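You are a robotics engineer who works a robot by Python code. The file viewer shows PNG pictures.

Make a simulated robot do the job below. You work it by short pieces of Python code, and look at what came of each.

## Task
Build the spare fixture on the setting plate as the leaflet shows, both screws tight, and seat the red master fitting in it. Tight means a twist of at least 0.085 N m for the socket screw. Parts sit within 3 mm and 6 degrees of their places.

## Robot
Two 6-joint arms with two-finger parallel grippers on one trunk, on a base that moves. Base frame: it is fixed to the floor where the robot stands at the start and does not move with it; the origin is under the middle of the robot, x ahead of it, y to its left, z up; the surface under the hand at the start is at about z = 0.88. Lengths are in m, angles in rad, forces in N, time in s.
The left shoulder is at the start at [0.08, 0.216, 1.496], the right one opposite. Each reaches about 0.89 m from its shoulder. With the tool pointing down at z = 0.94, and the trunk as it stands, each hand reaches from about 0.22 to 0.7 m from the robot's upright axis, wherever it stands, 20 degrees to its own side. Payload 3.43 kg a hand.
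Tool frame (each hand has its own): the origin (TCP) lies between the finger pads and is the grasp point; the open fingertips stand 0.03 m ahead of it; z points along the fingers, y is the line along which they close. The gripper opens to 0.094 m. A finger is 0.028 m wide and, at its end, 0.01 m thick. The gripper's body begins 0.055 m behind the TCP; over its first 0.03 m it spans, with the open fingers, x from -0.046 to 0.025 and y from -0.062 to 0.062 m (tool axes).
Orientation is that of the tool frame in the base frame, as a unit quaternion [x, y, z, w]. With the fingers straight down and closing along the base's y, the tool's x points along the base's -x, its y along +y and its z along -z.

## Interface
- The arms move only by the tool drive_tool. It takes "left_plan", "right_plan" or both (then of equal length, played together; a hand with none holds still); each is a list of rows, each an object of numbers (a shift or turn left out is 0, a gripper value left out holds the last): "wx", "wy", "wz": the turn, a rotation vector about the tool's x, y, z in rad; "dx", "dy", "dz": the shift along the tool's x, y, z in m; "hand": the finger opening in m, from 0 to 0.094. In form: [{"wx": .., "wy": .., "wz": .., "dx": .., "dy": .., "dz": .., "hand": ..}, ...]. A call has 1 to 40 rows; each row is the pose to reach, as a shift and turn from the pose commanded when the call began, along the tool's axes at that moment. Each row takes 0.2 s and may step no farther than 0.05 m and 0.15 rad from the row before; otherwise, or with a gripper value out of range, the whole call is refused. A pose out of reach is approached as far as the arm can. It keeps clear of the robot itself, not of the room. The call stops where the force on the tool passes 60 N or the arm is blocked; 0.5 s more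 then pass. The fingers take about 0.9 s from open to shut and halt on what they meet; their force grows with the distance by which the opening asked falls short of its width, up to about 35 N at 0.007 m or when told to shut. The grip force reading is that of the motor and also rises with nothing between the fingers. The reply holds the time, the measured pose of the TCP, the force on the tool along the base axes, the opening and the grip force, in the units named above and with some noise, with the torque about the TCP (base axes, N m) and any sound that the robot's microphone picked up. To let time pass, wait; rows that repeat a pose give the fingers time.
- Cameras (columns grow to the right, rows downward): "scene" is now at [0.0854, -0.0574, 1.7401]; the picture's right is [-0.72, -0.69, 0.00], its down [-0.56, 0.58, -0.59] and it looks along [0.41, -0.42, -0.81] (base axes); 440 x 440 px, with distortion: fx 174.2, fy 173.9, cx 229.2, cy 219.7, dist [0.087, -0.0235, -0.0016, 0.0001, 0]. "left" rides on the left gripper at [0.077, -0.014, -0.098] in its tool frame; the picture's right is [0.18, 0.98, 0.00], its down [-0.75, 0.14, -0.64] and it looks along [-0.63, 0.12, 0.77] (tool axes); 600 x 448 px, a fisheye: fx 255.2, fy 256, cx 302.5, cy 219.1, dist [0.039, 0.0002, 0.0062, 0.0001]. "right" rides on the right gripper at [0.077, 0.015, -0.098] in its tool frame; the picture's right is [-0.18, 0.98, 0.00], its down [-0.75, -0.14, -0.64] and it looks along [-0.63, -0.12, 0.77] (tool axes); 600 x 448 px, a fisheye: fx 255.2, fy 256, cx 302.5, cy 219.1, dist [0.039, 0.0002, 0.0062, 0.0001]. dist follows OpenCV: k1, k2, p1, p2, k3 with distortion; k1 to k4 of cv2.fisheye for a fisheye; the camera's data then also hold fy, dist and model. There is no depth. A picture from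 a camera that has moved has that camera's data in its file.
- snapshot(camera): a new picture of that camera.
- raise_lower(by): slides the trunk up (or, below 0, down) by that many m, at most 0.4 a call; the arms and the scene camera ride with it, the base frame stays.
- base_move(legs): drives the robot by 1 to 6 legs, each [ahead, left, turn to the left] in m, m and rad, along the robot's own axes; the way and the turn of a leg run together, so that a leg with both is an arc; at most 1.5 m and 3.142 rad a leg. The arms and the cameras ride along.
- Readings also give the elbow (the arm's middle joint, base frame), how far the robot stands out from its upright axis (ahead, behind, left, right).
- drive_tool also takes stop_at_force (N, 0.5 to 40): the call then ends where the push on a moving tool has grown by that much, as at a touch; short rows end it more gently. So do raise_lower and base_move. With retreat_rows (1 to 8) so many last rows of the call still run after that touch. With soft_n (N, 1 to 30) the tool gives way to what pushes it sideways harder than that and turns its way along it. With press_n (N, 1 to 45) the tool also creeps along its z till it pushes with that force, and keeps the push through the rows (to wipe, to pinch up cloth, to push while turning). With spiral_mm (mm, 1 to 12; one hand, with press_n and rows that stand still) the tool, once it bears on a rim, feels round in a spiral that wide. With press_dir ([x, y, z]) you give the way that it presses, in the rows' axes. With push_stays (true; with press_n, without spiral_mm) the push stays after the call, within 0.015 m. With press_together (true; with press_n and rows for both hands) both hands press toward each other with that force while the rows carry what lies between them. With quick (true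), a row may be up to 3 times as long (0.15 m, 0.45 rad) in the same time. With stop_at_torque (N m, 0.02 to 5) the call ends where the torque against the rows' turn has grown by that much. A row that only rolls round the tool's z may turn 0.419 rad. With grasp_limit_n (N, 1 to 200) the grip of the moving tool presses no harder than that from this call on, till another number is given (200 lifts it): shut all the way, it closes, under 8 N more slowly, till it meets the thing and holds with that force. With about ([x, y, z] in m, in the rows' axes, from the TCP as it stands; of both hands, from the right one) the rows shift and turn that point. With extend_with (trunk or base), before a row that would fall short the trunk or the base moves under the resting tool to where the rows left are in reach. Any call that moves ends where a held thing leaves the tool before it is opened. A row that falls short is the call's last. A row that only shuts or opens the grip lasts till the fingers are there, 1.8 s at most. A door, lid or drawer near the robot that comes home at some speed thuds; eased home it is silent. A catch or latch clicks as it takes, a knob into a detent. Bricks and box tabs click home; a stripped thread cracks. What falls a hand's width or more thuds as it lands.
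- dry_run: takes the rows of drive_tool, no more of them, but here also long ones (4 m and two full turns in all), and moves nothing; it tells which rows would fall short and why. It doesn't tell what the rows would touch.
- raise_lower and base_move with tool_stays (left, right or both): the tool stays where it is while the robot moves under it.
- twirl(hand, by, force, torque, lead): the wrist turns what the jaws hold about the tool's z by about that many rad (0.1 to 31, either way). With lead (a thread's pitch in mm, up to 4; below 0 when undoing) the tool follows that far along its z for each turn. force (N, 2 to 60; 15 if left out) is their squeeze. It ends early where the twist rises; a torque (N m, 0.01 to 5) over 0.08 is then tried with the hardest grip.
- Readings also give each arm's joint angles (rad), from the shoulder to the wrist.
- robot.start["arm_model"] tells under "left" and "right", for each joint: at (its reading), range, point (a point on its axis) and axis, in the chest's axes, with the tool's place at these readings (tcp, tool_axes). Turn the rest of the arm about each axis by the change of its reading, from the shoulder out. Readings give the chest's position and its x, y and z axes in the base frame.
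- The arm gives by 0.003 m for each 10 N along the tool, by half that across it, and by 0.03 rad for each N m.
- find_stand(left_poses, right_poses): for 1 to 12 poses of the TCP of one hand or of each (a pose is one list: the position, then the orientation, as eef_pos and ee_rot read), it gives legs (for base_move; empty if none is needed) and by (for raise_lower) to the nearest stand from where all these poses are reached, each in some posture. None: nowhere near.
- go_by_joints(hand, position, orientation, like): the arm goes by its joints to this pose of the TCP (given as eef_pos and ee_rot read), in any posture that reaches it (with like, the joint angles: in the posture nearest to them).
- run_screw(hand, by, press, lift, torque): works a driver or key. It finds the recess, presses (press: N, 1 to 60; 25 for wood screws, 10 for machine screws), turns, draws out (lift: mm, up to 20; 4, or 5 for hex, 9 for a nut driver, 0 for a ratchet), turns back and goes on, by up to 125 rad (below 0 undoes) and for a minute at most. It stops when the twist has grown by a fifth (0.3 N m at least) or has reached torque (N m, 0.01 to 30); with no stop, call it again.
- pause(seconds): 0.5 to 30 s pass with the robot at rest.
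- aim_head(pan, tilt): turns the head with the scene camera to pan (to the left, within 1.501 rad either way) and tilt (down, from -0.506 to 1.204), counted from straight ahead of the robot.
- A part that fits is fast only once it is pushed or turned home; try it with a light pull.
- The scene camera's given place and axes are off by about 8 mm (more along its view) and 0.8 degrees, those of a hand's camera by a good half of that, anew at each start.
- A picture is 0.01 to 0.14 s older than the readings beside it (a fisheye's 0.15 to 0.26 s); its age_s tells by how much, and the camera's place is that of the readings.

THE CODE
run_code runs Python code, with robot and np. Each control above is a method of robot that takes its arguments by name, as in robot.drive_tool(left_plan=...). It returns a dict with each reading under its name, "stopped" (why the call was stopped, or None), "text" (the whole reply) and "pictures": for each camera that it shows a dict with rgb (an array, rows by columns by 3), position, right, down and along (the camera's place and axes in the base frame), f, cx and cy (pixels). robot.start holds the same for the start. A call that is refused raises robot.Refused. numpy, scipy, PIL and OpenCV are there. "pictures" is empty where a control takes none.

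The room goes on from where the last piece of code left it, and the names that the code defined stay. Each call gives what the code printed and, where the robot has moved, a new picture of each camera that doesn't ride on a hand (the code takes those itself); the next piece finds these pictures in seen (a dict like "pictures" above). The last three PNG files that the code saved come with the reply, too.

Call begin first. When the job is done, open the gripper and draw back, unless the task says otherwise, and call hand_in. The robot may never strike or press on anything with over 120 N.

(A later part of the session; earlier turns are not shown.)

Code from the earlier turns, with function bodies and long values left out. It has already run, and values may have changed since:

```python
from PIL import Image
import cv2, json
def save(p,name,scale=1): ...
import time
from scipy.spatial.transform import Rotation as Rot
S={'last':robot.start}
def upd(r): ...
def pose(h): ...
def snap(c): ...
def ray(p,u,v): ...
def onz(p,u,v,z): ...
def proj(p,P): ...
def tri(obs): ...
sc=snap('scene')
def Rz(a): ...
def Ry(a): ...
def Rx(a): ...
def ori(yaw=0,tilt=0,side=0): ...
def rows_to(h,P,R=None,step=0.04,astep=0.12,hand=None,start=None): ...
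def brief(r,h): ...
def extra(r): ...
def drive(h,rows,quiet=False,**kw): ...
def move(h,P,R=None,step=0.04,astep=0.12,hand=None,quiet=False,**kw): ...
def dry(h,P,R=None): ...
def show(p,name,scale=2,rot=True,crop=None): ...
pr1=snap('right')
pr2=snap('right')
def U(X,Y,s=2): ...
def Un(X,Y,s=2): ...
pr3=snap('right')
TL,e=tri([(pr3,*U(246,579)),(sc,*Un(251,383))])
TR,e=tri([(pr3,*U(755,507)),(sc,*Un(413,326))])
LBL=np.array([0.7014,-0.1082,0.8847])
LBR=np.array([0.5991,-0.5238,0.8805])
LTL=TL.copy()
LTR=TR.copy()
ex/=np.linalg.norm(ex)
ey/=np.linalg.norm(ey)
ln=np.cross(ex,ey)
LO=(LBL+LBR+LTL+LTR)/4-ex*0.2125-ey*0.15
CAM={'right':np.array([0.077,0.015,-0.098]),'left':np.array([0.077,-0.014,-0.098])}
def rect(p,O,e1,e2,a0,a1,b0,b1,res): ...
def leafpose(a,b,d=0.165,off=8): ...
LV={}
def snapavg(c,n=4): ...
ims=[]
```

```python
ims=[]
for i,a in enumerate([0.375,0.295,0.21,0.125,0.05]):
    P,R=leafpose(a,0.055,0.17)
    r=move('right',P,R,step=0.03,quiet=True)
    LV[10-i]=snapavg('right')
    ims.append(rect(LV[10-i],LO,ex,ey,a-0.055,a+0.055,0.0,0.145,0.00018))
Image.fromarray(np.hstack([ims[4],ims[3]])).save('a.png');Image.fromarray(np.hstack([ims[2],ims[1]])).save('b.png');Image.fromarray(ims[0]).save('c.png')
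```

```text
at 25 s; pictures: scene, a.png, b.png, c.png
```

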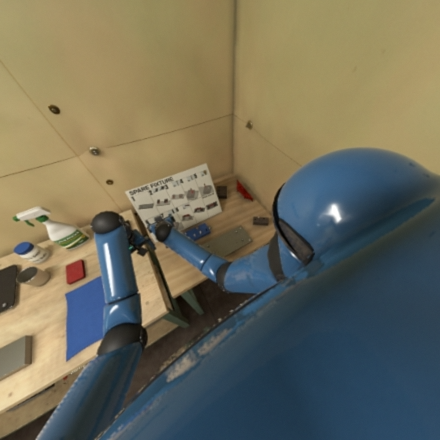

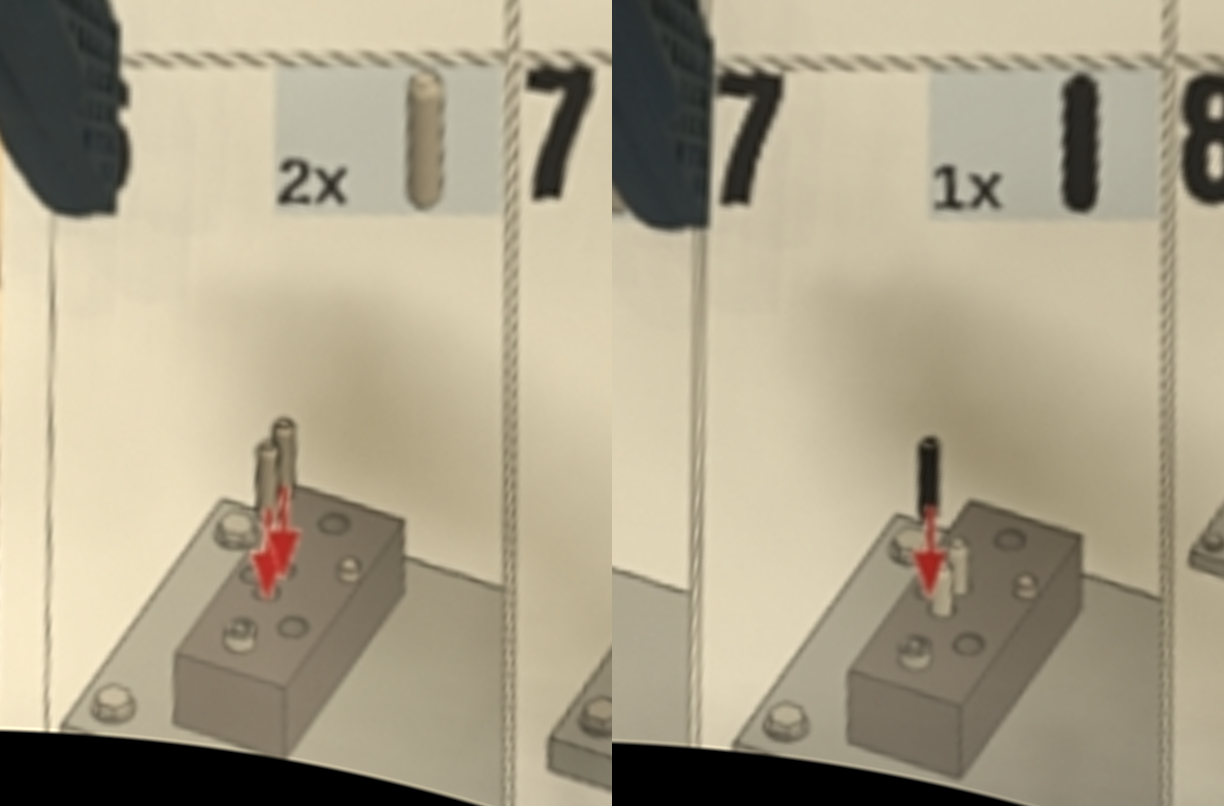

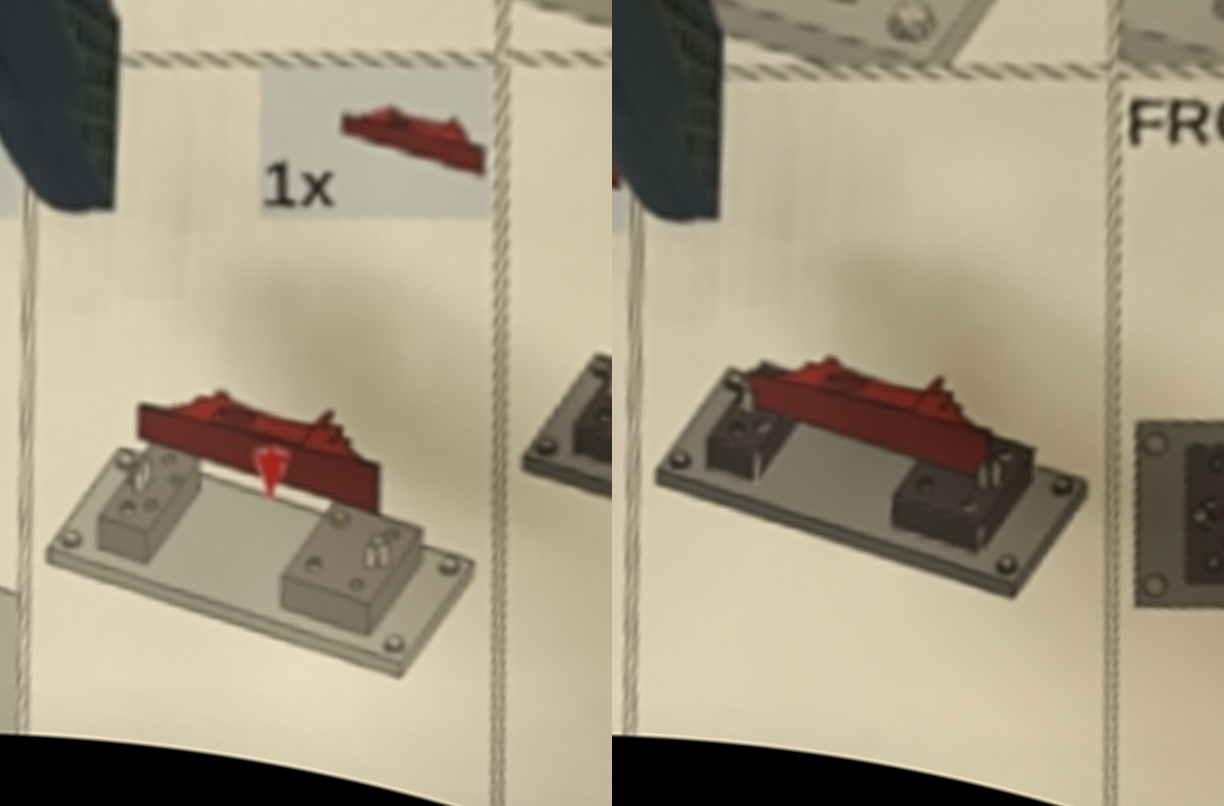

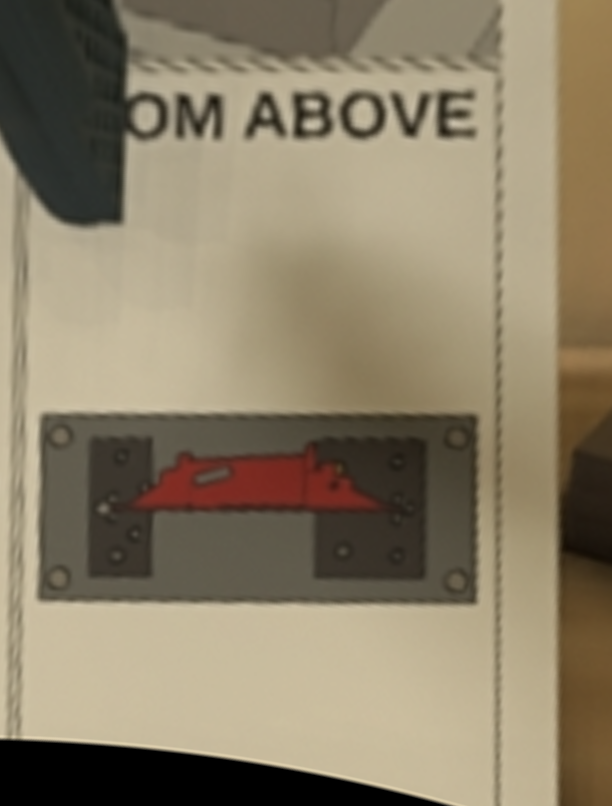

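```python
r=move('right',[0.60,-0.33,1.08],ori(-14,45),quiet=True)
V={}
r=move('right',[0.58,-0.50,1.12],ori(-35,30))
V['a']=snapavg('right');show(V['a'],'a.png')
r=move('right',[0.50,-0.58,1.10],ori(-35,15))
V['b']=snapavg('right');show(V['b'],'b.png')
r=move('right',[0.50,-0.38,1.06],ori(-14,5))
V['c']=snapavg('right');show(V['c'],'c.png')
```

```text
right pos [ 0.5825 -0.5008  1.1178] z [ 0.4096 -0.2874 -0.8658] yaw -35.1 F [0.6, -0.6, 0.1] T [0.02, 0.03, 0.01] w 0.094 gf 0.1 stop: None
    ["right joints allow a turn about the tool's z of: [2.793, -2.967]"]
right pos [ 0.5005 -0.5764  1.1033] z [ 0.2096 -0.1469 -0.9667] yaw -34.9 F [-1.0, 0.4, -0.7] T [0.02, 0.01, 0.02] w 0.094 gf 0.1 stop: None
    ["right joints allow a turn about the tool's z of: [2.967, -2.793]"]
right pos [ 0.4999 -0.3821  1.0578] z [ 0.0882 -0.0189 -0.9959] yaw -14.0 F [0.2, -0.2, 0.2] T [-0.01, -0.01, -0.01] w 0.094 gf 0.1 stop: None
    ["right joints allow a turn about the tool's z of: [3.142, -2.793]"]
at 31 s; pictures: scene, a.png, b.png, c.png
```

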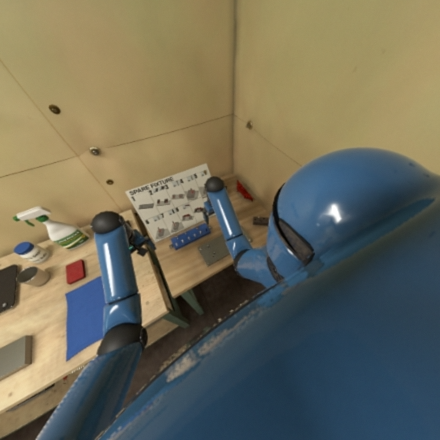

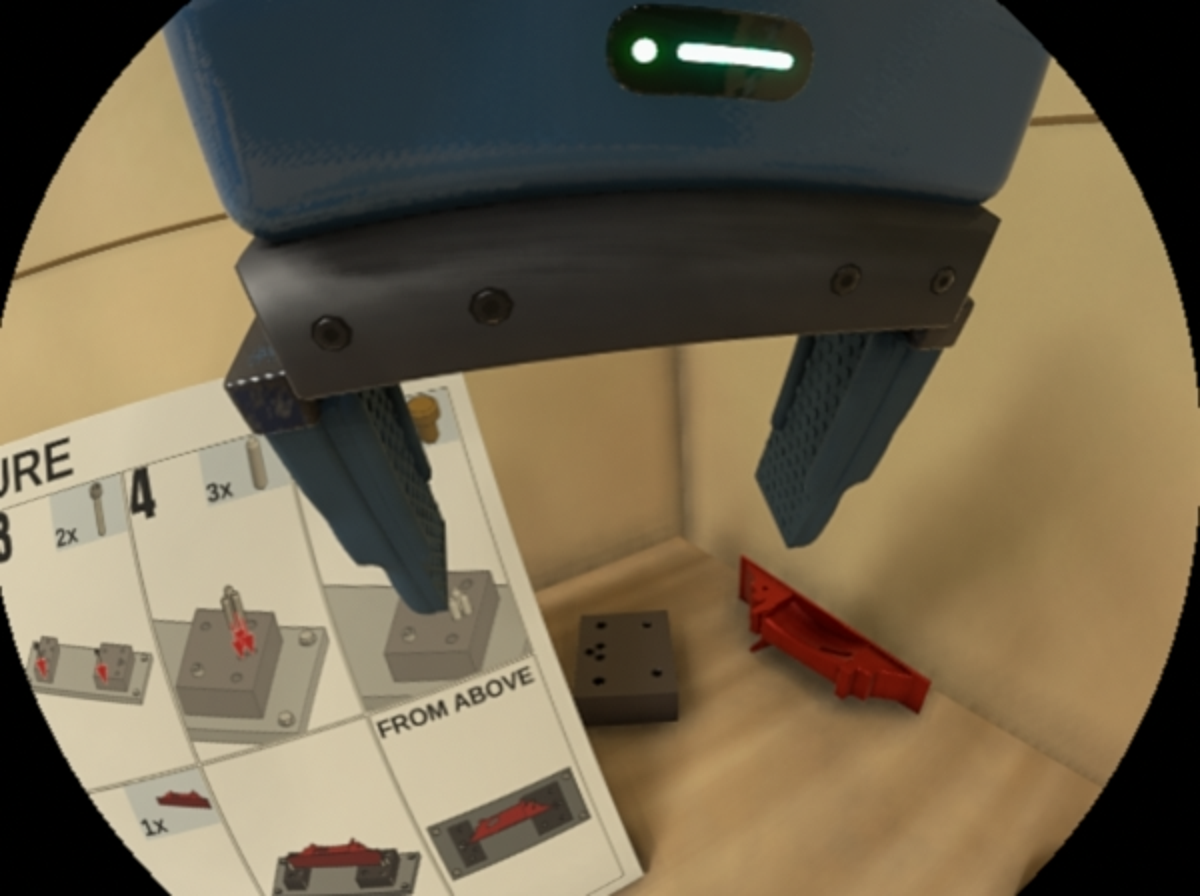

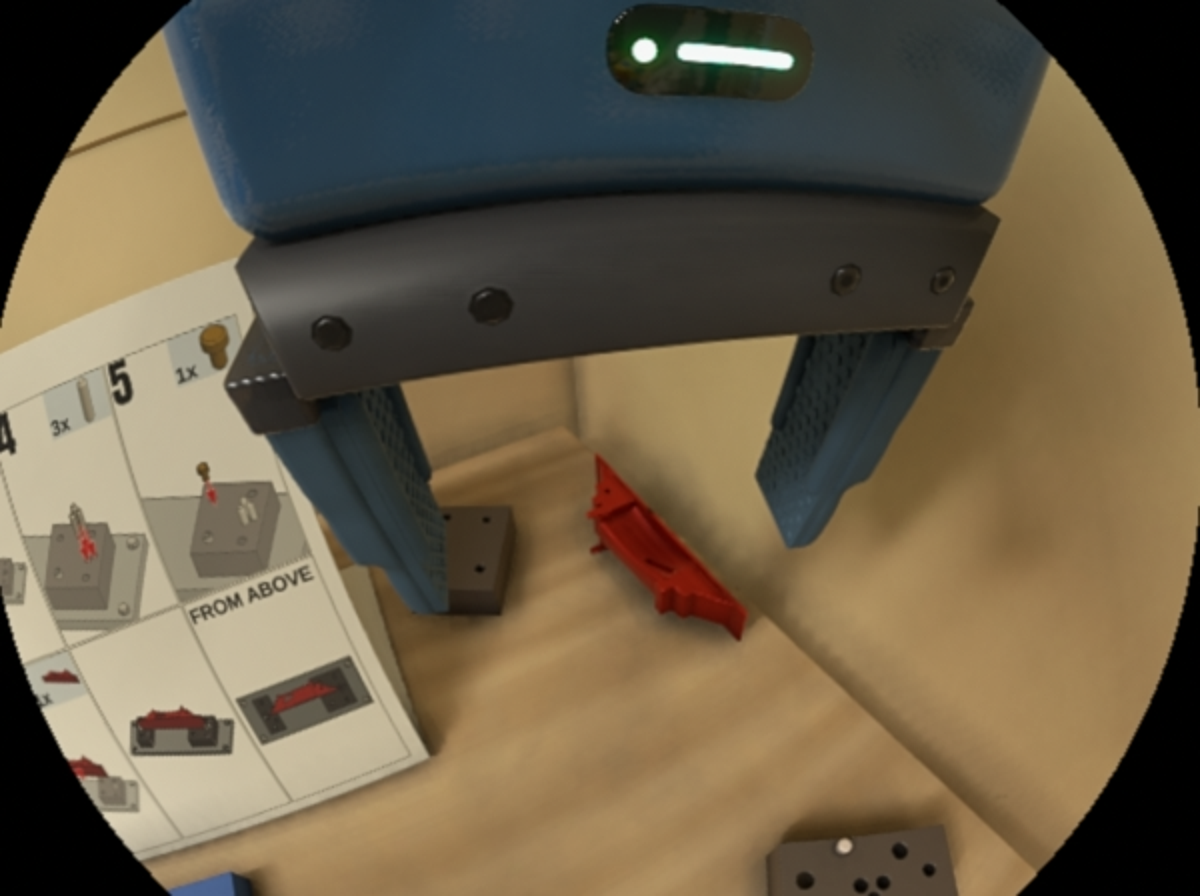

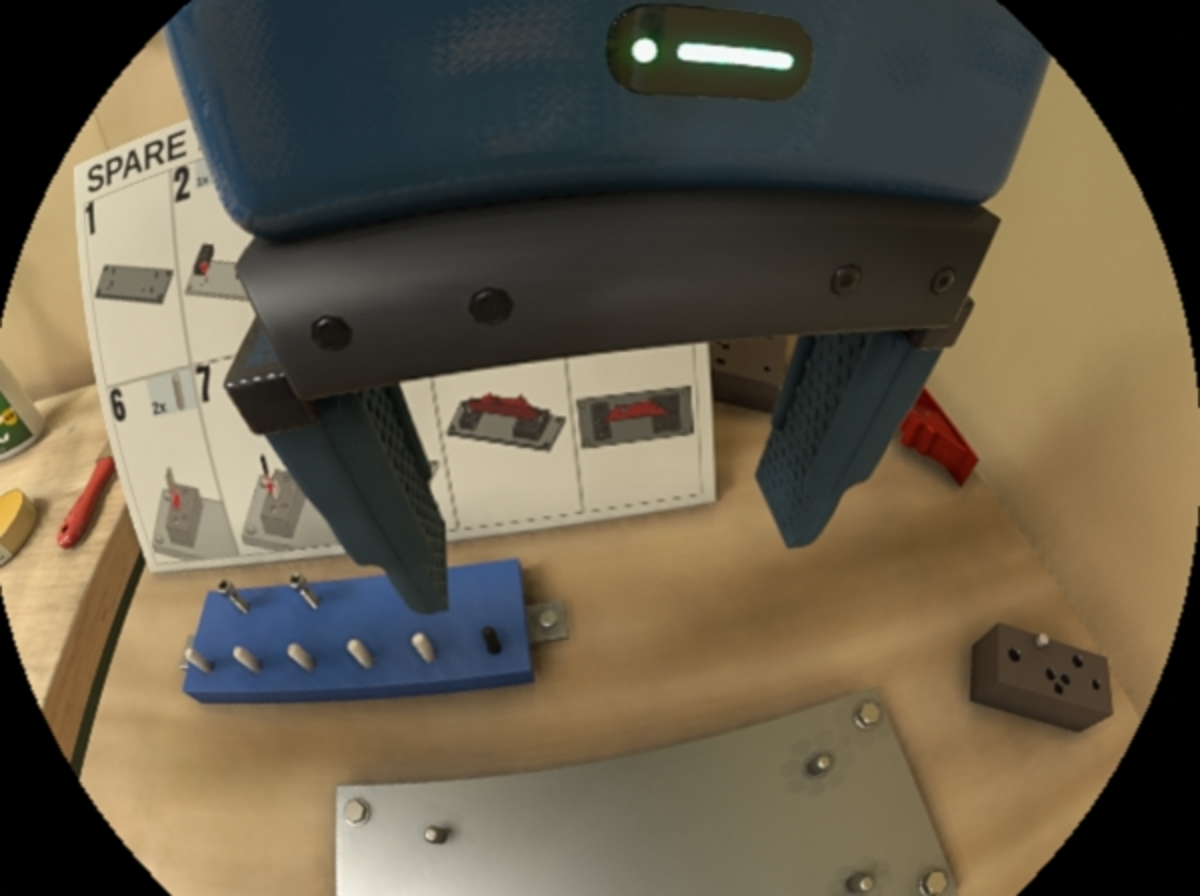

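```python
a,b,c=V['a'],V['b'],V['c']
print('wide hole',tri([(a,*U(647,625)),(b,*U(486,519))]))
print('wide hole2',tri([(a,*U(657,673)),(b,*U(479,568))]))
print('red far',tri([(a,*U(742,557)),(b,*U(597,455))]))
print('red near top',tri([(a,*U(931,682)),(b,*U(748,615)),(c,*U(977,458))]))
print('red near bot',tri([(a,*U(920,713)),(b,*U(740,640)),(c,*U(962,485))]))
print('corner',tri([(a,*U(680,537)),(b,*U(565,428))]))
print('narrow knob',tri([(b,*U(844,845)),(c,*U(1042,639))]))
print('narrow hole',tri([(b,*U(805,880)),(c,*U(1014,654))]))
print('leaf BR',tri([(b,*U(431,757)),(c,*U(717,501)),(a,*U(643,876))]))
for X,Y in [(565,428),(760,610),(900,740),(1040,872)]: print('wall',onz(b,*U(X,Y),0.88))
for X,Y in [(1072,630),(900,660),(600,655),(110,562)]: print('edge',onz(pr1,*U(X,Y),0.86))
r=S['last'];print(r['right_eef_pos'],r['right_ee_rot'])
for i in range(6):
    p=snap('right');P,R=p['tcp'];Rc=np.array([p['right'],p['down'],p['along']]).T
    print(P,p['position'],R.T@(p['position']-P),(R.T@Rc).T.ravel())
```

```text
wide hole (array([ 0.7021, -0.6469,  0.9128]), [[0.2, 0.7], [-0.1, -0.7]])
wide hole2 (array([ 0.6635, -0.6125,  0.9124]), [[0.2, 0.8], [-0.1, -0.8]])
red far (array([ 0.6853, -0.7551,  0.9241]), [[0.2, 0.6], [-0.1, -0.6]])
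red near top (array([ 0.5034, -0.7025,  0.9147]), [[0.6, 0.9], [1.9, 0.3], [-1.6, -1.5]])
red near bot (array([ 0.5029, -0.7021,  0.8859]), [[0.4, 1.3], [1.2, -0.3], [-0.9, -1.1]])
corner (array([ 0.8023, -0.8192,  0.8744]), [[-0.0, -0.2], [0.0, 0.2]])
narrow knob (array([ 0.3832, -0.6133,  0.9161]), [[1.4, 0.7], [-1.0, -0.8]])
narrow hole (array([ 0.3897, -0.5885,  0.9146]), [[1.4, 0.8], [-1.0, -0.9]])
leaf BR (array([ 0.5825, -0.5076,  0.8889]), [[1.0, -0.4], [-0.0, -1.0], [-0.6, 1.7]])
wall [ 0.7947 -0.8129  0.88  ]
wall [ 0.5065 -0.7389  0.88  ]
wall [ 0.3765 -0.706   0.88  ]
wall [ 0.2579 -0.675   0.88  ]
edge [ 0.2265 -0.6859  0.86  ]
edge [ 0.2578 -0.5336  0.86  ]
edge [ 0.3053 -0.3638  0.86  ]
edge [0.4062 0.0007 0.86  ]
[0.4999, -0.3821, 1.0578] [0.122, 0.992, -0.004, 0.045]
[ 0.4999 -0.3821  1.0578] [ 0.4201 -0.348   1.1479] [ 0.0772  0.014  -0.0974] [-0.1852  0.9827  0.0016 -0.7535 -0.141  -0.6423 -0.6309 -0.1203  0.7664]
[ 0.4999 -0.3821  1.0578] [ 0.4201 -0.348   1.1479] [ 0.0772  0.014  -0.0974] [-0.1852  0.9827  0.0016 -0.7535 -0.141  -0.6423 -0.6309 -0.1203  0.7664]
[ 0.4999 -0.3821  1.0578] [ 0.4201 -0.348   1.1479] [ 0.0772  0.014  -0.0974] [-0.1852  0.9827  0.0016 -0.7535 -0.141  -0.6423 -0.6309 -0.1203  0.7664]
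[ 0.4999 -0.3821  1.0578] [ 0.4201 -0.348   1.1479] [ 0.0772  0.014  -0.0974] [-0.1852  0.9827  0.0016 -0.7535 -0.141  -0.6423 -0.6309 -0.1203  0.7664]
[ 0.4999 -0.3821  1.0578] [ 0.4201 -0.348   1.1479] [ 0.0772  0.014  -0.0974] [-0.1852  0.9827  0.0016 -0.7535 -0.141  -0.6423 -0.6309 -0.1203  0.7664]
[ 0.4999 -0.3821  1.0578] [ 0.4201 -0.348   1.1479] [ 0.0772  0.014  -0.0974] [-0.1852  0.9827  0.0016 -0.7535 -0.141  -0.6423 -0.6309 -0.1203  0.7664]
at 31 s; pictures: none, as the robot has not moved
```

```python
YW=-14.4
def W(u,v,z): 
    c,s=np.cos(np.radians(YW)),np.sin(np.radians(YW)); return np.array([c*u-s*v,s*u+c*v,z])
def toW(P):
    c,s=np.cos(np.radians(YW)),np.sin(np.radians(YW)); P=np.asarray(P,float); return np.array([c*P[0]+s*P[1],-s*P[0]+c*P[1],P[2]])
def lookpose(T,yaw,tilt=0,d=0.17,off=18,side=0,h='right'):
    R=ori(yaw,tilt,side); v=R@np.array([-np.sin(np.radians(off)),0,np.cos(np.radians(off))])
    C=np.array(T)-d*v
    return C-R@CAM[h],R
r=robot.snapshot(camera='right');print(r.keys(),r['text'])
r2=robot.snapshot(camera='right');print(np.abs(r['pictures']['right']['rgb'].astype(int)-r2['pictures']['right']['rgb']).mean())
T=W(0.49,-0.33,0.90)
P,R=lookpose(T,YW,0);print(P,dry('right',P,R))
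r=move('right',P,R)
V['p0']=snapavg('right');show(V['p0'],'a.png')
T=W(0.49,-0.16,0.90)
P,R=lookpose(T,YW,0);print(P,dry('right',P,R))
r=move('right',P,R)
V['p1']=snapavg('right');show(V['p1'],'b.png')
```

```text
dict_keys(['stopped', 'text', 'taken', 'pictures']) taken
10.232821180555556
[ 0.4125 -0.4621  0.9637] every row is in reach
right pos [ 0.4163 -0.4625  0.9622] z [ 0.0037 -0.0025 -1.    ] yaw -13.9 F [-0.3, -0.4, -0.2] T [0.02, -0.01, -0.01] w 0.094 gf 0.1 stop: None
    ["right joints allow a turn about the tool's z of: [3.316, -2.618]"]
[ 0.4548 -0.2974  0.9637] every row is in reach
right pos [ 0.4523 -0.2994  0.9635] z [-0.006   0.0008 -1.    ] yaw -14.6 F [0.3, -1.4, 0.2] T [0.0, 0.02, -0.02] w 0.094 gf 0.1 stop: None
    ["right joints allow a turn about the tool's z of: [2.967, -2.967]"]
at 34 s; pictures: scene, a.png, b.png
```

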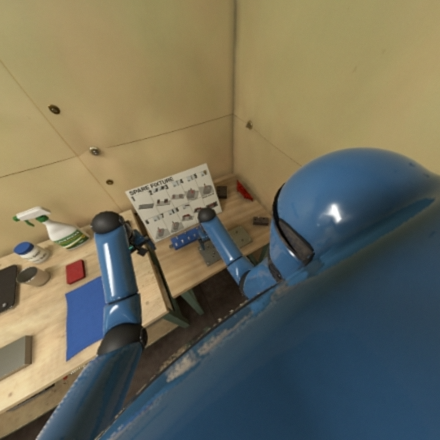

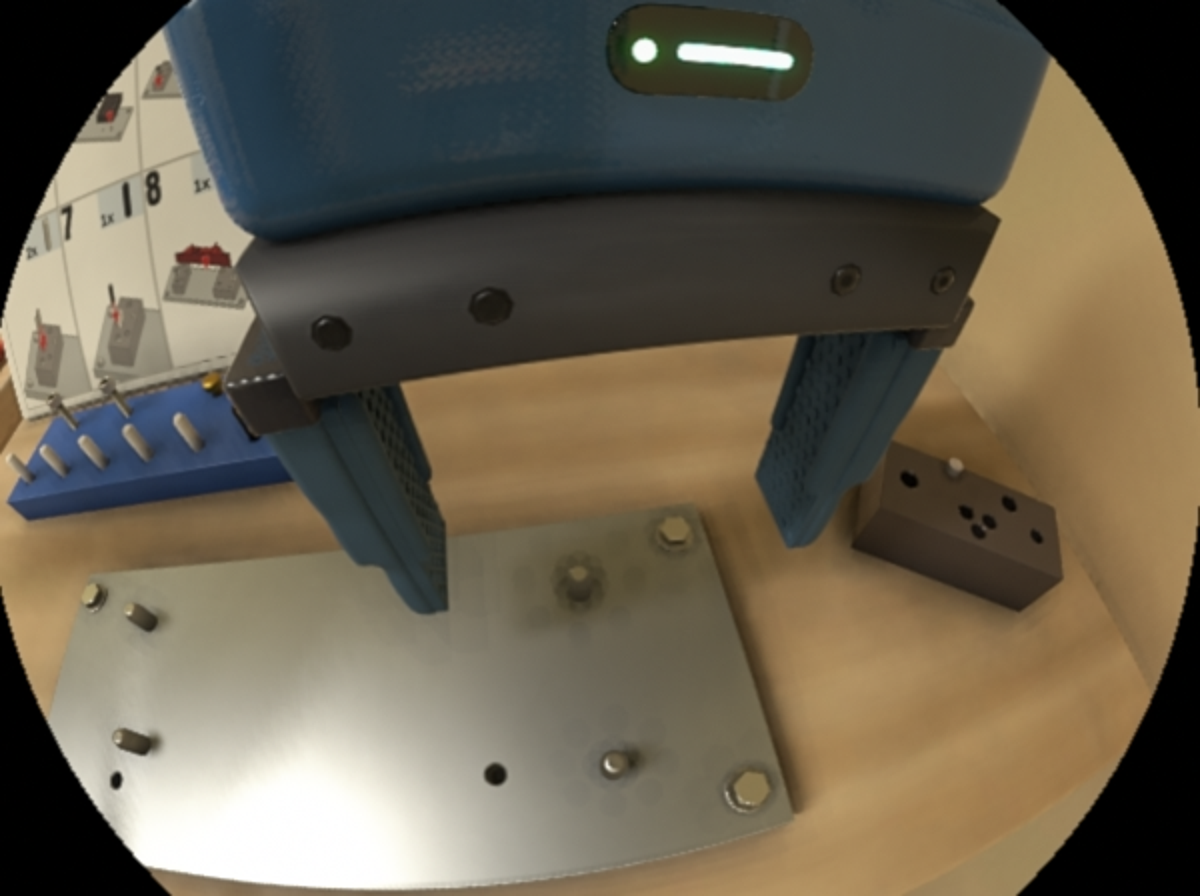

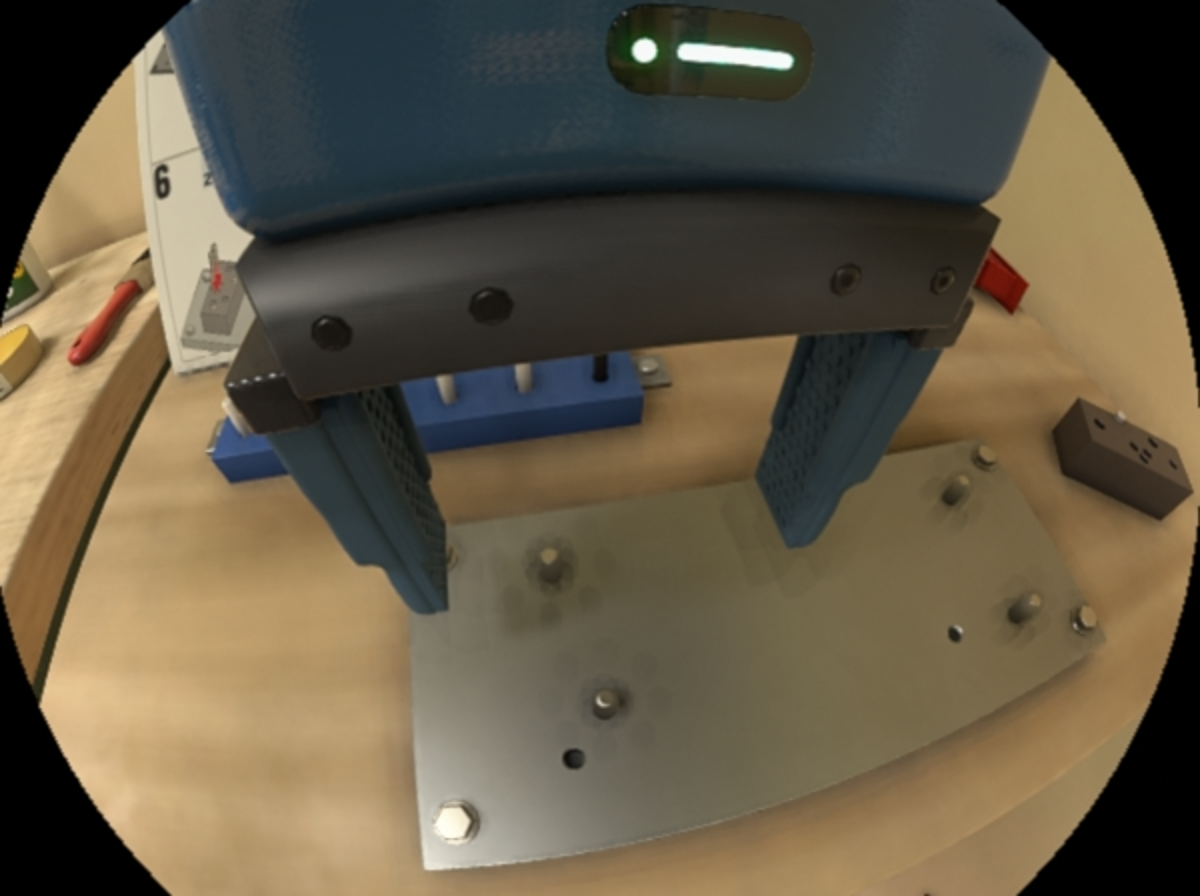

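```python
def rd(t=0.5): return upd(robot.pause(seconds=t))
for i in range(4):
    r=rd(); p=robot.snapshot(camera='right')['pictures']['right']
    print(r['right_eef_pos'],r['right_ee_rot'],p['position'],p['along'],p['right'],r['right_contact_force'],r['chest position'])
print('target',P,Rot.from_matrix(R).as_quat())
for i in range(4):
    r=move('right',P,R,quiet=True);print(r['right_eef_pos'],r['right_ee_rot'],r['t'])
    r=rd();print('   ',r['right_eef_pos'],r['right_ee_rot'])
```

```text
[0.4524, -0.2992, 0.9636] [0.127, 0.992, 0.001, -0.002] [ 0.3817 -0.2669  1.0601] [ 0.5779 -0.2728 -0.7691] [ 0.4249  0.9053 -0.0018] [0.7, -0.1, 0.2] [0.0003, 0.0011, 1.4959]
[0.4523, -0.2994, 0.9636] [0.127, 0.992, 0.001, -0.002] [ 0.3817 -0.2671  1.0601] [ 0.578  -0.2727 -0.7691] [ 0.4248  0.9053 -0.0016] [-0.3, -0.2, -0.1] [0.0001, 0.0009, 1.4959]
[0.4523, -0.2995, 0.9636] [0.127, 0.992, 0.001, -0.002] [ 0.3816 -0.2672  1.0601] [ 0.578  -0.2726 -0.7691] [ 0.4248  0.9053 -0.0015] [-0.8, 0.4, 0.0] [0.0001, 0.0007, 1.4959]
[0.4523, -0.2995, 0.9636] [0.127, 0.992, 0.001, -0.002] [ 0.3817 -0.2672  1.06  ] [ 0.578  -0.2726 -0.7692] [ 0.4248  0.9053 -0.0016] [-0.1, 0.1, -0.3] [0.0001, 0.0008, 1.4959]
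target [ 0.4548 -0.2974  0.9637] [0.1253 0.9921 0.     0.    ]
[0.4539, -0.2973, 0.965] [0.126, 0.992, 0.0, -0.003] 36.7
    [0.4539, -0.2975, 0.9651] [0.127, 0.992, 0.001, -0.002]
[0.4573, -0.2962, 0.9633] [0.126, 0.992, -0.003, 0.001] 37.6
    [0.4572, -0.2962, 0.9634] [0.126, 0.992, -0.003, 0.0]
[0.4526, -0.2975, 0.9654] [0.127, 0.992, 0.0, 0.004] 38.7
    [0.4526, -0.2973, 0.9651] [0.127, 0.992, 0.0, 0.004]
[0.4553, -0.2972, 0.9632] [0.121, 0.993, 0.001, -0.002] 40.1
    [0.4555, -0.2973, 0.9633] [0.122, 0.992, 0.001, -0.002]
at 41 s; pictures: scene
```

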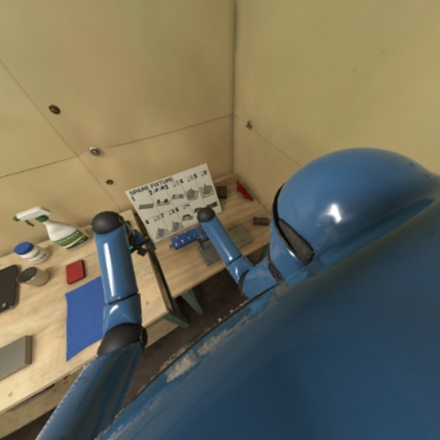

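```python
Rm_nom=None
def camR(p): 
    M=np.array([p['right'],p['down'],p['along']],float).T
    u,s,vt=np.linalg.svd(M); return u@vt
def show_state(tag):
    r=S['last'];P_,R_=pose('right')
    print(tag,(P_-P)*1000,Rot.from_matrix(R_@R.T).as_rotvec()*1000,r['right_joint angles'],r['chest position'])
show_state('start')
for i in range(3):
    drive('right',[dict(dx=0.0)],quiet=True);show_state('zero')
for i in range(5):
    drive('right',[dict(dx=0.0005)],quiet=True);show_state('dx+.5')
for i in range(5):
    drive('right',[dict(dx=-0.0005)],quiet=True);show_state('dx-.5')
for i in range(4):
    drive('right',[dict(dy=0.0005)],quiet=True);show_state('dy+.5')
for i in range(4):
    drive('right',[dict(dy=-0.0005)],quiet=True);show_state('dy-.5')
for i in range(3):
    drive('right',[dict(dz=-0.003)],quiet=True);show_state('up3')
for i in range(3):
    drive('right',[dict(dz=0.003)],quiet=True);show_state('dn3')
```

```text
start [ 0.7165  0.1448 -0.3796] [2.4869 3.7197 6.5886] [0.213, 0.082, 0.0, 1.7, 0.0, -1.787, 0.031] [0.0003, 0.0008, 1.4959]
zero [ 0.6165  0.1448 -0.2796] [2.4869 3.7197 6.5886] [0.213, 0.082, 0.0, 1.7, 0.0, -1.787, 0.031] [0.0001, 0.0008, 1.4959]
zero [ 0.7165  0.1448 -0.3796] [2.4869 3.7197 6.5886] [0.213, 0.082, 0.0, 1.7, 0.0, -1.787, 0.031] [0.0002, 0.0008, 1.4959]
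zero [ 0.6165  0.1448 -0.3796] [2.4869 3.7197 6.5886] [0.213, 0.082, 0.0, 1.7, 0.0, -1.787, 0.031] [0.0001, 0.0008, 1.4959]
dx+.5 [ 0.6165  0.1448 -0.3796] [2.4869 3.7197 6.5886] [0.213, 0.082, 0.0, 1.7, 0.0, -1.787, 0.031] [0.0001, 0.0008, 1.4959]
dx+.5 [ 0.0165  1.5448 -1.5796] [2.4869 3.7197 6.5886] [0.213, 0.08, 0.0, 1.702, 0.0, -1.787, 0.033] [0.0001, 0.0008, 1.4959]
dx+.5 [-0.4835  1.4448 -0.3796] [2.4869 3.7197 6.5886] [0.211, 0.079, 0.0, 1.705, 0.0, -1.789, 0.035] [0.0002, 0.0008, 1.4959]
dx+.5 [-0.4835  1.5448 -0.4796] [2.4869 3.7197 6.5886] [0.211, 0.079, 0.0, 1.705, 0.0, -1.789, 0.035] [0.0001, 0.0008, 1.4959]
dx+.5 [-0.2835  1.3448 -1.2796] [2.4869 3.7197 6.5886] [0.211, 0.075, 0.0, 1.712, 0.0, -1.792, 0.033] [0.0002, 0.0008, 1.4959]
dx-.5 [-1.6835  1.2448 -1.7796] [2.4869 3.7197 6.5886] [0.211, 0.075, 0.0, 1.709, 0.0, -1.791, 0.033] [0.0002, 0.0008, 1.4959]
dx-.5 [-1.6835  1.2448 -1.6796] [2.4869 3.7197 6.5886] [0.211, 0.075, 0.0, 1.709, 0.0, -1.791, 0.033] [0.0001, 0.0008, 1.4959]
dx-.5 [-0.0835  1.8448 -0.9796] [2.4847 3.7165 8.817 ] [0.211, 0.079, 0.0, 1.705, 0.0, -1.789, 0.033] [0.0003, 0.0008, 1.4959]
dx-.5 [-0.1835  1.7448 -0.9796] [2.4869 3.7197 6.5886] [0.211, 0.079, 0.0, 1.705, 0.0, -1.789, 0.033] [0.0001, 0.0008, 1.4959]
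dx-.5 [ 0.0165 -0.4552 -1.7796] [2.4869 3.7197 6.5886] [0.213, 0.082, 0.0, 1.7, 0.0, -1.787, 0.031] [0.0002, 0.0008, 1.4959]
dy+.5 [ 0.0165  1.1448 -1.5796] [2.4869 3.7197 6.5886] [0.211, 0.082, 0.0, 1.7, 0.0, -1.787, 0.035] [0.0001, 0.0009, 1.4959]
dy+.5 [ 0.1165  0.9448 -1.6796] [2.4869 3.7197 6.5886] [0.211, 0.082, 0.0, 1.7, 0.0, -1.787, 0.035] [0.0002, 0.0007, 1.4959]
dy+.5 [ 0.4165  2.2448 -1.0796] [2.4869 3.7197 6.5886] [0.208, 0.082, 0.0, 1.7, 0.0, -1.789, 0.037] [0.0001, 0.0009, 1.4959]
dy+.5 [ 1.2165  3.5448 -0.0796] [2.4869 3.7197 6.5886] [0.206, 0.082, 0.0, 1.702, 0.0, -1.789, 0.04] [0.0001, 0.0008, 1.4959]
dy-.5 [ 1.6165  2.2448 -0.8796] [2.4869 3.7197 6.5886] [0.206, 0.084, 0.0, 1.7, 0.0, -1.787, 0.038] [0.0002, 0.0007, 1.4959]
dy-.5 [ 0.9165  3.0448 -1.1796] [2.4869 3.7197 6.5886] [0.209, 0.082, 0.0, 1.7, 0.0, -1.787, 0.037] [0.0002, 0.0008, 1.4959]
dy-.5 [1.1165 1.0448 0.0204] [2.4869 3.7197 6.5886] [0.209, 0.084, 0.0, 1.7, 0.0, -1.789, 0.037] [0.0001, 0.0008, 1.4959]
dy-.5 [ 0.0165  1.2448 -1.1796] [2.4869 3.7197 6.5886] [0.211, 0.082, 0.0, 1.702, 0.0, -1.791, 0.033] [0.0001, 0.0008, 1.4959]
up3 [1.1165 1.4448 1.8204] [2.4869 3.7197 6.5886] [0.211, 0.084, 0.0, 1.71, 0.0, -1.799, 0.033] [0.0001, 0.0008, 1.4959]
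up3 [0.9165 1.3448 5.4204] [2.4869 3.7197 6.5886] [0.209, 0.084, 0.0, 1.719, 0.0, -1.806, 0.035] [0.0001, 0.0008, 1.4959]
up3 [-0.2835  1.4448  8.2204] [2.4869 3.7197 6.5886] [0.211, 0.086, 0.0, 1.726, 0.0, -1.817, 0.033] [0.0001, 0.0008, 1.4959]
dn3 [-0.6835  0.0448  3.9204] [2.4869 3.7197 6.5886] [0.213, 0.084, 0.0, 1.717, 0.0, -1.806, 0.031] [0.0001, 0.0008, 1.4959]
dn3 [0.7165 0.2448 2.2204] [2.4869 3.7197 6.5886] [0.215, 0.084, 0.0, 1.709, 0.0, -1.799, 0.031] [0.0002, 0.0008, 1.4959]
dn3 [ 2.3165 -0.5552 -1.0796] [2.4869 3.7197 6.5886] [0.215, 0.084, 0.0, 1.7, 0.0, -1.789, 0.031] [0.0002, 0.0008, 1.4959]
at 54 s; pictures: scene
```

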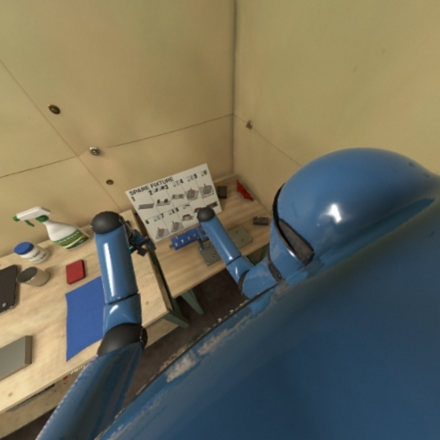

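```python
def gray(p): return p['rgb'].astype(np.float32).mean(2)
def darkc(p,u,v,r=8):
    g=gray(p)
    for _ in range(3):
        u0,v0=int(round(u)),int(round(v));w=g[v0-r:v0+r+1,u0-r:u0+r+1]
        bg=np.median(np.r_[w[0],w[-1],w[:,0],w[:,-1]]);lo=np.percentile(w,3)
        m=np.clip((bg-w)/(bg-lo),0,1);m=np.clip((m-0.25)/0.4,0,1)
        yy,xx=np.mgrid[-r:r+1,-r:r+1];u=u0+(m*xx).sum()/m.sum();v=v0+(m*yy).sum()/m.sum()
    return np.array([u,v])
uv=np.array(U(573,758))
def tr(tag):
    global uv
    time.sleep(0.2);p=snapavg('right',2);uv=darkc(p,*uv,r=9);P_,R_=pose('right')
    print(tag,(R.T@(P_-P))*1000,uv,R.T@(p['position']-P)*1000)
tr('start')
for i in range(6):
    drive('right',[dict(dy=0.0005)],quiet=True);tr('dy+.5')
for i in range(6):
    drive('right',[dict(dy=-0.0005)],quiet=True);tr('dy-.5')
for i in range(5):
    drive('right',[dict(dx=0.0005)],quiet=True);tr('dx+.5')
for i in range(5):
    drive('right',[dict(dx=-0.0005)],quiet=True);tr('dx-.5')
```

```text
start [-2.3818  0.0384  1.0796] [309.7682  63.8721] [ 76.5315  13.8472 -96.8204]
dy+.5 [-1.9342  1.7818  2.0796] [309.8108  63.9414] [ 75.8587  14.8459 -97.6204]
dy+.5 [0.3459 1.8158 0.4796] [308.0415  62.7374] [ 73.949   15.8525 -97.7204]
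dy+.5 [-0.2326  2.3774  1.2796] [307.3345  64.0664] [ 76.6467  16.7085 -97.8204]
dy+.5 [-1.179   2.3106  1.2796] [306.7482  65.339 ] [ 75.1886  16.2569 -96.3204]
dy+.5 [-0.4931  3.3734 -0.4204] [305.0932  64.3393] [ 75.0721  17.0095 -98.3204]
dy+.5 [-2.0599  4.9114  0.4796] [304.2787  65.6047] [ 75.0106  18.7805 -97.2204]
dy-.5 [-0.0808  3.3708  0.8796] [302.6998  64.5083] [ 76.7017  17.7268 -97.0204]
dy-.5 [-0.4735  2.6457  0.9796] [304.0797  64.8986] [ 76.3535  16.3708 -95.6204]
dy-.5 [-0.4015  2.524   0.9796] [305.737   65.1247] [ 76.3535  16.3708 -95.6204]
dy-.5 [-0.4983  2.5488  0.9796] [305.601   65.1164] [ 76.3535  16.3708 -95.6204]
dy-.5 [-1.1842  1.486   1.4796] [305.623   65.1262] [ 77.2226  15.7347 -97.7204]
dy-.5 [0.4676 1.8878 0.4796] [307.1067  65.3723] [ 76.9687  13.9415 -96.5204]
dx+.5 [-0.0023  0.4598  0.2796] [308.8312  65.6711] [ 76.6833  14.8407 -97.0204]
dx+.5 [-0.124   0.3878  0.1796] [308.8872  65.3033] [ 76.6585  14.7438 -97.1204]
dx+.5 [0.4454 2.2033 1.1796] [308.8925  65.2555] [ 76.398   15.7399 -97.2204]
dx+.5 [0.4454 2.2033 1.1796] [308.1273  66.4591] [ 76.4948  15.715  -97.3204]
dx+.5 [0.7883 2.7347 0.2796] [308.1408  66.4726] [ 78.8941  15.4088 -97.7204]
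dx-.5 [1.8459 1.2242 0.7796] [307.5611  67.7413] [ 78.0668  15.0017 -97.1204]
dx-.5 [1.9428 1.1994 0.6796] [309.0261  68.0085] [ 78.0668  15.0017 -97.2204]
dx-.5 [ 0.8721  0.6483 -0.8204] [309.0006  68.1897] [ 77.292   15.2006 -96.2204]
dx-.5 [-0.1659  1.431   0.0796] [307.3638  67.0827] [ 74.1375  14.9781 -98.5204]
dx-.5 [-0.603   1.3368  0.1796] [307.4749  65.5774] [ 74.1323  14.1535 -97.1204]
at 64 s; pictures: scene
```

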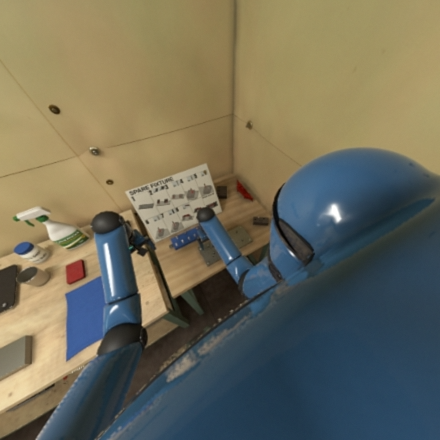

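```python
AM=robot.start['arm_model']
def fk(h,r=None,q=None):
    r=r or S['last']; m=AM[h]
    q=np.array(r[h+'_joint angles'] if q is None else q,float)
    Rr=np.eye(3);t=np.zeros(3)
    for i in range(7):
        ax=np.array(m['axis'][i],float)
        if np.linalg.norm(ax)<0.5: continue
        ax/=np.linalg.norm(ax);pt=np.array(m['point'][i],float)
        Ri=Rot.from_rotvec(ax*(q[i]-m['at'][i])).as_matrix()
        t=t+Rr@(pt-Ri@pt);Rr=Rr@Ri
    Pt=Rr@np.array(m['tcp'])+t; A=np.array(m['tool_axes'],float).T;u,s,vt=np.linalg.svd(A);Rt=Rr@(u@vt)
    C=np.array(r['chest axes'],float).T;u,s,vt=np.linalg.svd(C);C=u@vt
    return np.array(r['chest position'])+C@Pt,C@Rt
print(fk('right'),pose('right'))
rng=np.random.default_rng(0);D=[];cur=np.zeros(3)
for i in range(24):
    nx=rng.uniform(-0.002,0.002,3)*[1,1,0.5];d=nx-cur;cur=nx
    drive('right',[dict(dx=d[0],dy=d[1],dz=d[2])],quiet=True)
    r=rd();p=snapavg('right',2);uv=darkc(p,*uv,r=9)
    Pf,Rf=fk('right');D.append(dict(cmd=cur.copy(),fk=Pf,Rf=Rf,meas=pose('right')[0],cam=p['position'],uv=uv.copy(),q=r['right_joint angles'],Rc=camR(p)))
UV=np.array([d['uv'] for d in D])
for k in ['cmd','meas','cam','fk']:
    X=np.array([d[k] for d in D]);X=np.c_[X-X.mean(0),np.ones(len(X))]
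    co=np.linalg.lstsq(X,UV,rcond=None)[0];print(k,(UV-X@co).std(0),UV.std(0))
X=np.array([d['q'] for d in D])[:,[0,1,3,4,5,6]];X=np.c_[X-X.mean(0),np.ones(len(X))]
co=np.linalg.lstsq(X,UV,rcond=None)[0];print('q',(UV-X@co).std(0));print(co)
print((np.array([d['fk']-d['meas'] for d in D])*1000).mean(0),(np.array([d['fk']-d['meas'] for d in D])*1000).std(0))
print(np.array([Rot.from_matrix(d['Rc']@D[0]['Rc'].T).as_rotvec() for d in D]).std(0))
```

```text
(array([ 0.4569, -0.2955,  0.9642]), array([[-0.9704,  0.2416, -0.0028],
       [ 0.2416,  0.9704,  0.0004],
       [ 0.0028, -0.0002, -1.    ]])) (array([ 0.4557, -0.2963,  0.9635]), array([[-0.9702,  0.2423, -0.0037],
       [ 0.2423,  0.9702,  0.0025],
       [ 0.0042,  0.0015, -1.    ]]))
cmd [0.7513 1.0156] [1.9996 1.6829]
meas [0.6269 0.9225] [1.9996 1.6829]
cam [0.7336 0.4138] [1.9996 1.6829]
fk [0.4021 0.4517] [1.9996 1.6829]
q [0.2144 0.2009]
[[ 270.1416 -136.8729]
 [ -41.7419 -406.2192]
 [  98.2365  128.6324]
 [  -0.        0.    ]
 [  90.9778  111.6827]
 [-348.8455    8.9368]
 [ 308.5373   64.9659]]
[-0.4042  1.0861  0.5317] [0.7722 0.5992 0.5813]
[0.001  0.0005 0.0008]
at 89 s; pictures: scene
```

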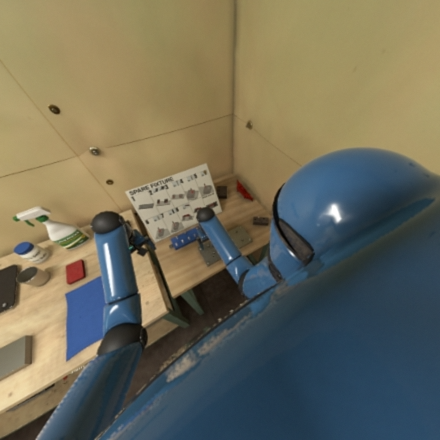

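```python
import pickle
def view(h='right',n=3,t=0.5):
    r=rd(t);p=snapavg(h,n)
    p['r']={k:v for k,v in r.items() if k not in('pictures','text')};p['h']=h
    return p
def safe_move(h,P,R,**kw):
    t=dry(h,P,R)
    if 'every row' not in t: print('SKIP',P,t[:150]);return None
    return move(h,P,R,quiet=True,**kw)
CV=[]
plan=[]
for yaw in [0,45,90,135,90,45,0,-45,-90,-135,-90,-45]:
    plan.append(yaw)
rng=np.random.default_rng(1)
for i,yaw in enumerate(plan):
    for k in range(2):
        T=W(0.47+rng.uniform(-0.02,0.03),[-0.19,-0.34][(k+i)%2]+rng.uniform(-0.02,0.02),0.90)
        d=rng.uniform(0.165,0.22)
        P,R=lookpose(T,YW+yaw,rng.uniform(-15,12),d=d,off=rng.uniform(8,22),side=rng.uniform(-10,10))
        if P[2]<0.965: P[2]=0.965
        r=safe_move('right',P,R)
        if r is None: continue
        if r['stopped']: raise SystemExit
        CV.append(view())
print(len(CV))
P,R=lookpose(W(0.48,-0.30,0.90),YW,0,d=0.2);safe_move('right',P,R);CV.append(view())
th=[cv2.resize(p['rgb'][::-1,::-1],(300,224),interpolation=cv2.INTER_AREA) for p in CV]
while len(th)%5: th.append(th[0]*0)
Image.fromarray(np.vstack([np.hstack(th[i:i+5]) for i in range(0,len(th),5)])).save('a.png')
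```

```text
SKIP [ 0.4439 -0.3163  0.9935] right hand would fall short: row 2 (row 2: joint 5 at its end (1 is at the shoulder); short by 0.018 m and 0.035 rad; no clear posture reaches the las
23
at 142 s; pictures: scene, a.png
```

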